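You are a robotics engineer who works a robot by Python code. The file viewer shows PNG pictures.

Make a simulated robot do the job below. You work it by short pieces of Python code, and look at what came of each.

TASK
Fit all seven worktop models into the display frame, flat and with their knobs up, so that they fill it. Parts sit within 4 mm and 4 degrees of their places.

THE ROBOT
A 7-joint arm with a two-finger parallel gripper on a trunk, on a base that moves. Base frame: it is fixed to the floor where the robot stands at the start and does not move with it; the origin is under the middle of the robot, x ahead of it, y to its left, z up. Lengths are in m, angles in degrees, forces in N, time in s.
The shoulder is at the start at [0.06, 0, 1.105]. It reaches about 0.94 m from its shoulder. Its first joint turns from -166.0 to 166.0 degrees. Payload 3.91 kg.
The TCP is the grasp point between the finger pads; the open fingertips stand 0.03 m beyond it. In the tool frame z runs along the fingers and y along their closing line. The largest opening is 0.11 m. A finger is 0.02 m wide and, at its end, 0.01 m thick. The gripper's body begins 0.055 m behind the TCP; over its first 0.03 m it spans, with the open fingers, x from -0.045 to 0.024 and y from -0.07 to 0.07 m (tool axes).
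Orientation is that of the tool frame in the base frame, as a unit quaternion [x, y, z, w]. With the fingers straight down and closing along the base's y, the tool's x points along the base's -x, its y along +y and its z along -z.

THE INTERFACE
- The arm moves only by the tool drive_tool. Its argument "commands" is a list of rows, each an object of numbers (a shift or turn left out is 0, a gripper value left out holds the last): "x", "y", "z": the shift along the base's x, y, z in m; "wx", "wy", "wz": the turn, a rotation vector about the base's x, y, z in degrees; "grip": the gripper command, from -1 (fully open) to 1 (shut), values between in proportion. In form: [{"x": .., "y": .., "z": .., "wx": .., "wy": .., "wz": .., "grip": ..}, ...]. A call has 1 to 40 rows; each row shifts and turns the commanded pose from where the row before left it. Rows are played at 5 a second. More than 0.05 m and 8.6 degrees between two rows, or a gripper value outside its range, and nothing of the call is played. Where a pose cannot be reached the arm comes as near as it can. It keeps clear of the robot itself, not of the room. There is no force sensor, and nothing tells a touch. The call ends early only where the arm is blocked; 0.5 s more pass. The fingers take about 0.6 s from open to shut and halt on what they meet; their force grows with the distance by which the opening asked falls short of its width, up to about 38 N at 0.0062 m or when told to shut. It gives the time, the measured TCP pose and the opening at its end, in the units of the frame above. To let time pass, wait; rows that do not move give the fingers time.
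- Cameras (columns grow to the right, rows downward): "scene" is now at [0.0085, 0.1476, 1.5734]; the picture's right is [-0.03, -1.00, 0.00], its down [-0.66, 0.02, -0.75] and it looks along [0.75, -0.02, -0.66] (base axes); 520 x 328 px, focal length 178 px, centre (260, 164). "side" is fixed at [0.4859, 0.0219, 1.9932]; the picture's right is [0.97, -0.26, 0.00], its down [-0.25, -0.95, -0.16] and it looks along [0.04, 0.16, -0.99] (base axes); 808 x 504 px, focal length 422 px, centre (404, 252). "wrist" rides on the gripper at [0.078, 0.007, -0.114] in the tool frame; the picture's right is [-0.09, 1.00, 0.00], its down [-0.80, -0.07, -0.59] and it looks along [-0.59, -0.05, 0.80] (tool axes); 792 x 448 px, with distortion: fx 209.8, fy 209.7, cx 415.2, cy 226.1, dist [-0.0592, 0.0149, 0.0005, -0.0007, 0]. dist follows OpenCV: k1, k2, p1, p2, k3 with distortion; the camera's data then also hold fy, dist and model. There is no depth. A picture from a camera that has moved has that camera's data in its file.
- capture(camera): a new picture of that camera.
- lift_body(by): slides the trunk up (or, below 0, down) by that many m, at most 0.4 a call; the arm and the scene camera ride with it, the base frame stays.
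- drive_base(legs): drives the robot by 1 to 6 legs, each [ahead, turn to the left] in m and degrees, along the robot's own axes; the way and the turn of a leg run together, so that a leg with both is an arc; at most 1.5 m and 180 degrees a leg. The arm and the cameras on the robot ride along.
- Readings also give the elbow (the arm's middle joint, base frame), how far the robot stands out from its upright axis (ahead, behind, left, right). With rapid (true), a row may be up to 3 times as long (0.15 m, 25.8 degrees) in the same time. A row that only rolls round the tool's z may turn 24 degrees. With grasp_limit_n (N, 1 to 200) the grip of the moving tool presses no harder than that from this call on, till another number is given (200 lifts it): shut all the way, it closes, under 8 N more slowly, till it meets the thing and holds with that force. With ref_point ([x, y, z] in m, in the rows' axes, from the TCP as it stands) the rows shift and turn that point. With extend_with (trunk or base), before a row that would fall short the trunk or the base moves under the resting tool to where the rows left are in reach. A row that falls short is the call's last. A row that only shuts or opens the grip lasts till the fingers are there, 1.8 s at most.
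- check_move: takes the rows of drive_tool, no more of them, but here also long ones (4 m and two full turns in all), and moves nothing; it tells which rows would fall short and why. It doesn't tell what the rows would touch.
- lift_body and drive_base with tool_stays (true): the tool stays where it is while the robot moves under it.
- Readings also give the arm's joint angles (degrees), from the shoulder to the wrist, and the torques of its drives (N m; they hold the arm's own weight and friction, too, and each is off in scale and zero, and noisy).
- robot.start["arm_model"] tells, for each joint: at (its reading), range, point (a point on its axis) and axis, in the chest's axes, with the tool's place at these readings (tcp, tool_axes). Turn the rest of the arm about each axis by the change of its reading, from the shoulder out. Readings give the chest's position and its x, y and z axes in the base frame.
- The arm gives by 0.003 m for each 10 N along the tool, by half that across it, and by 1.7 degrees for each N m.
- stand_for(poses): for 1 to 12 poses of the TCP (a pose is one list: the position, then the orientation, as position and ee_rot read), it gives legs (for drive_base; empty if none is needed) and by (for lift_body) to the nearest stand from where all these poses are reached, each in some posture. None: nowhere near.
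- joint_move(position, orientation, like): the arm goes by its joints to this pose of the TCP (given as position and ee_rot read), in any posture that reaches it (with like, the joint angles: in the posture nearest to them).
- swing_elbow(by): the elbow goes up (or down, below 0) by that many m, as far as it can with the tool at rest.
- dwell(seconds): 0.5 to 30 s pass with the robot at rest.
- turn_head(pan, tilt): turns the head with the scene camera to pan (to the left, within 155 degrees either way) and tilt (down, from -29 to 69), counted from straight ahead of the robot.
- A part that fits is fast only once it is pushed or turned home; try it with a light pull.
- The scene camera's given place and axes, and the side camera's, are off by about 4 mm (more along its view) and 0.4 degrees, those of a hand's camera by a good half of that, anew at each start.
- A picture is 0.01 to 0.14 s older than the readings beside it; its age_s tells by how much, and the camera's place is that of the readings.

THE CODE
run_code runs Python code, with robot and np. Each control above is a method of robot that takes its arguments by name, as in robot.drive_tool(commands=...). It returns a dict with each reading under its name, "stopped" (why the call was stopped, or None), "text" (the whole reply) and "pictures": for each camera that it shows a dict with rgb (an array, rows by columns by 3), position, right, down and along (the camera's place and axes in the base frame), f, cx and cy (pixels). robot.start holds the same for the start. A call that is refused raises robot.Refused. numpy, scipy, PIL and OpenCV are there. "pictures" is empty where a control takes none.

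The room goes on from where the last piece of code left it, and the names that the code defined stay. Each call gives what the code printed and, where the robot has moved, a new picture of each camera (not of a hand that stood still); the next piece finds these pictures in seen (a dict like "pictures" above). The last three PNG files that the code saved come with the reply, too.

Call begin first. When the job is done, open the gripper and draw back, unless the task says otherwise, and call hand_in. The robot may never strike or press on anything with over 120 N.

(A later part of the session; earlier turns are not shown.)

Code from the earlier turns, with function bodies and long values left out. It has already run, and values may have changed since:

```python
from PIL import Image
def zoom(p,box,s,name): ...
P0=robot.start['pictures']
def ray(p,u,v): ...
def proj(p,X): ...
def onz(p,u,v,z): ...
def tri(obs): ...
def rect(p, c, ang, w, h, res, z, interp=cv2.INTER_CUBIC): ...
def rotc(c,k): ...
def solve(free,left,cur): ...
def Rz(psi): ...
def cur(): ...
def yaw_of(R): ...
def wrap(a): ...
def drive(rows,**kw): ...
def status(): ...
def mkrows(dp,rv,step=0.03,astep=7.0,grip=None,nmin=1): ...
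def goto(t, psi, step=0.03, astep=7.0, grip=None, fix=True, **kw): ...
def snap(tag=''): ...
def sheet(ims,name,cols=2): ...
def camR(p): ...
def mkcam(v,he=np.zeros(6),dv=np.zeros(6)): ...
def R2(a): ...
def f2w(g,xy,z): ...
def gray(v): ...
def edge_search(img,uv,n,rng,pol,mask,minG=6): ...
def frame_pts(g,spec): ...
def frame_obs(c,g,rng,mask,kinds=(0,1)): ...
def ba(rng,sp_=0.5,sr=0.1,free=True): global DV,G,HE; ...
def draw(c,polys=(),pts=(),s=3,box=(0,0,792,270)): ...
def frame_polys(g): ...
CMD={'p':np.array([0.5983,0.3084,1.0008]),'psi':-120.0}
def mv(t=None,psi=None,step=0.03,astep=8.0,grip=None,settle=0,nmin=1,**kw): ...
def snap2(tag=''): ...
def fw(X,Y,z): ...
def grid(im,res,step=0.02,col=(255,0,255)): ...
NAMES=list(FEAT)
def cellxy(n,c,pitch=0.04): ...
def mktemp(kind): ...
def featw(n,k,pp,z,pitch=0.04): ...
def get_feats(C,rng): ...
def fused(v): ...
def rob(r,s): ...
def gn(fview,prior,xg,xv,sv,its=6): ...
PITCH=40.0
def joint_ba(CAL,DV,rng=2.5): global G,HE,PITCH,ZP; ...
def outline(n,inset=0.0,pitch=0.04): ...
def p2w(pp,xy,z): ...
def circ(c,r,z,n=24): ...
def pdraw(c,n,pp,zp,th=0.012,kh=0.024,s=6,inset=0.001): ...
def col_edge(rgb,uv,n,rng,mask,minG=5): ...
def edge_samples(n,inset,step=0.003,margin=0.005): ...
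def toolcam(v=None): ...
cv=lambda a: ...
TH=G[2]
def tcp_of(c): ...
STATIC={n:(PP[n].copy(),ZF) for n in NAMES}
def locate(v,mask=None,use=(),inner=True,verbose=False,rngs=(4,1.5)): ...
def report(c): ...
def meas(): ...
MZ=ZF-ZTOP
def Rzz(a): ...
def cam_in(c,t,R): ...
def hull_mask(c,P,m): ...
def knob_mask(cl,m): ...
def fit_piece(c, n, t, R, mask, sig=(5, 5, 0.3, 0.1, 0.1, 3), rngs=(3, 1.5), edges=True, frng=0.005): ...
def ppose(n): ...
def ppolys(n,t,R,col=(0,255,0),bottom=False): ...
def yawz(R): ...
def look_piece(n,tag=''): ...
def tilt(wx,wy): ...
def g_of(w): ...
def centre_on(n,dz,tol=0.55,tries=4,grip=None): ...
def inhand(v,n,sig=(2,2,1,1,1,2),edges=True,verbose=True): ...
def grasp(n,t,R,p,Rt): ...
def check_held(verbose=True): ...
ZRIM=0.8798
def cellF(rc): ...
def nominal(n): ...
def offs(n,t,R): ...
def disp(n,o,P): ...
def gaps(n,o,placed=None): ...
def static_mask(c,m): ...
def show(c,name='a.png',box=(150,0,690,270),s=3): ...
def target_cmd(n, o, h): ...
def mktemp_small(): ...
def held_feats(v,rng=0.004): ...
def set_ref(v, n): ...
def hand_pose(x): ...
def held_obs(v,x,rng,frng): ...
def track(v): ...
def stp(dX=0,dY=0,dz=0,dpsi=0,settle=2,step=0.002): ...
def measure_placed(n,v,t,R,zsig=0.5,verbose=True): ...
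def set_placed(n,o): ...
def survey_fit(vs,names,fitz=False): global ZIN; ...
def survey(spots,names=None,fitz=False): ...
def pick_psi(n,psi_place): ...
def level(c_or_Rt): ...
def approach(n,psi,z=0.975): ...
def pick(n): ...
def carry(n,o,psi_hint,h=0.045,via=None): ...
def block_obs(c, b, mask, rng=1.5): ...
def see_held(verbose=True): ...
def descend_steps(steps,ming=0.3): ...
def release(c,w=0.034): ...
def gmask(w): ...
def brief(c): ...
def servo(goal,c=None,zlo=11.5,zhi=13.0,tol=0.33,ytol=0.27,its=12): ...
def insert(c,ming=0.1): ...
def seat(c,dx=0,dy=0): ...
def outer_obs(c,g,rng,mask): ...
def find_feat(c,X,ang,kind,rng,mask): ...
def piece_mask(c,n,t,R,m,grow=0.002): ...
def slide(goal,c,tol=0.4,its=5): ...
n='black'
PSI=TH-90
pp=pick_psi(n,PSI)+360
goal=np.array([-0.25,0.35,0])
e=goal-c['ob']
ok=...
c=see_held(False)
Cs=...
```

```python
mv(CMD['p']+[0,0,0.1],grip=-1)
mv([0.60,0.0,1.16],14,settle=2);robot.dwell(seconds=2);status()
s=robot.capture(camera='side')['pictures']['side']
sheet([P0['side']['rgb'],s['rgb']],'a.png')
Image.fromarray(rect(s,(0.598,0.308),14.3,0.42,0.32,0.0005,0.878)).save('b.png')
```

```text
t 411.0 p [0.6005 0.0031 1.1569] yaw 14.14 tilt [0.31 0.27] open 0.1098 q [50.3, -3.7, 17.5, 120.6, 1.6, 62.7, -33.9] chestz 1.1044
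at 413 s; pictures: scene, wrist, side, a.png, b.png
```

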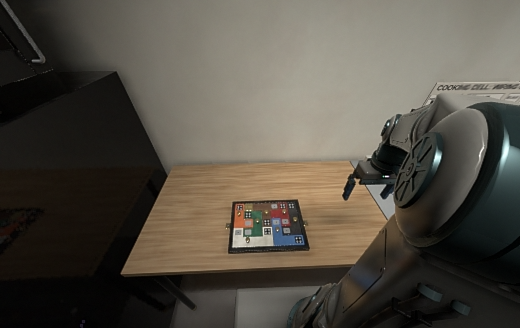

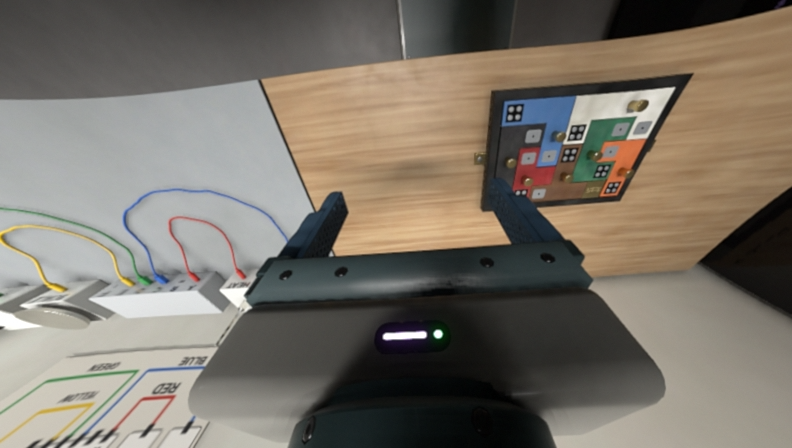

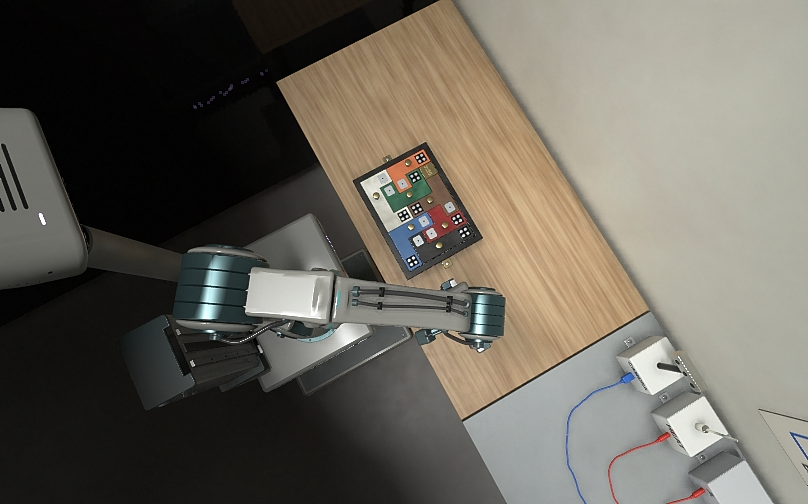

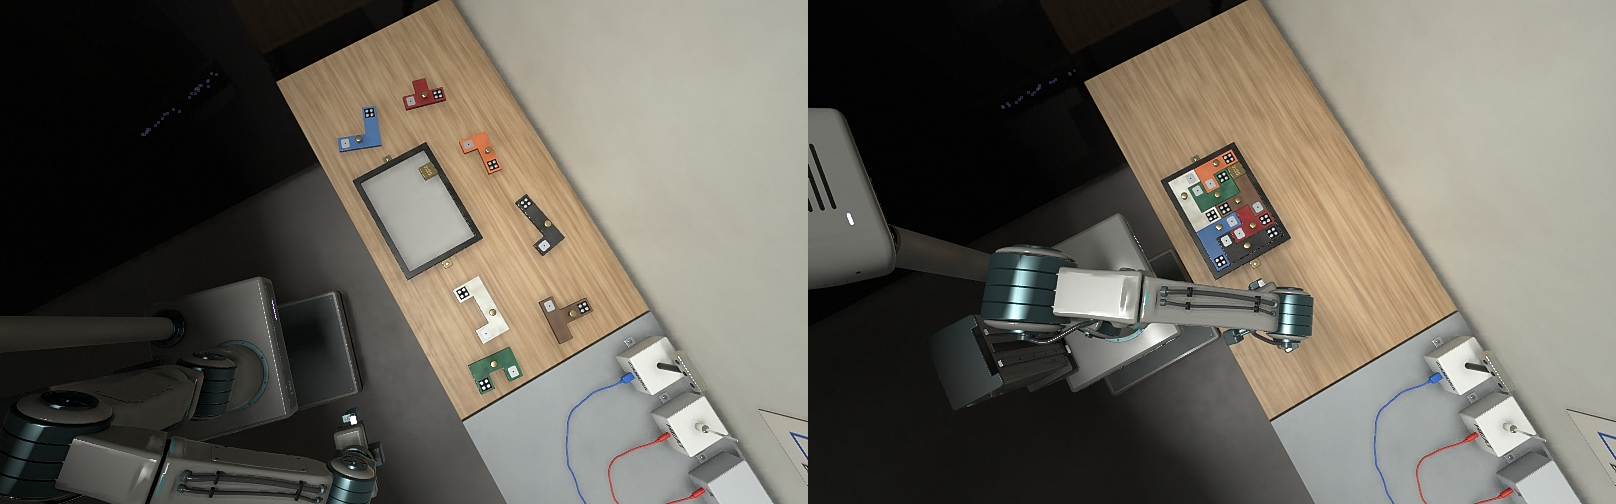

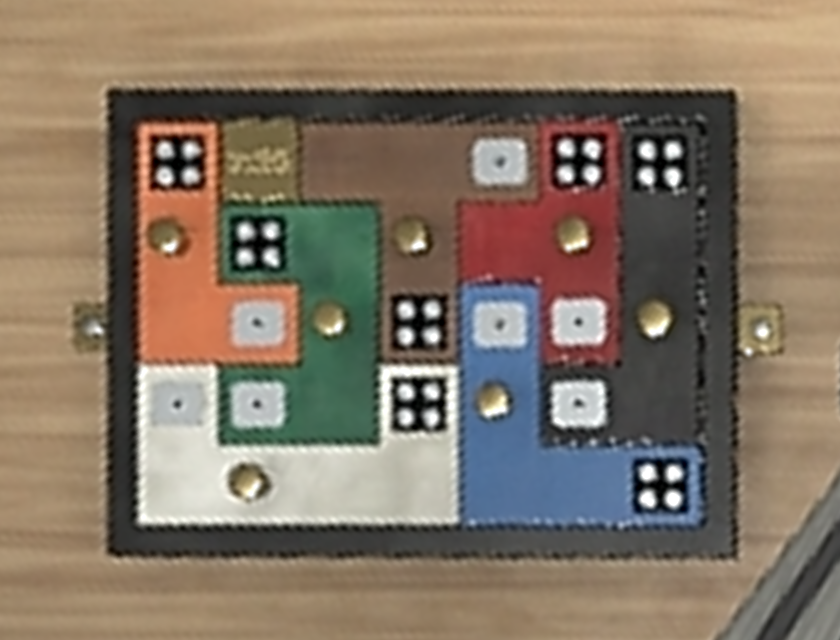

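Request:
hand_in()

```text
Handed in.
```

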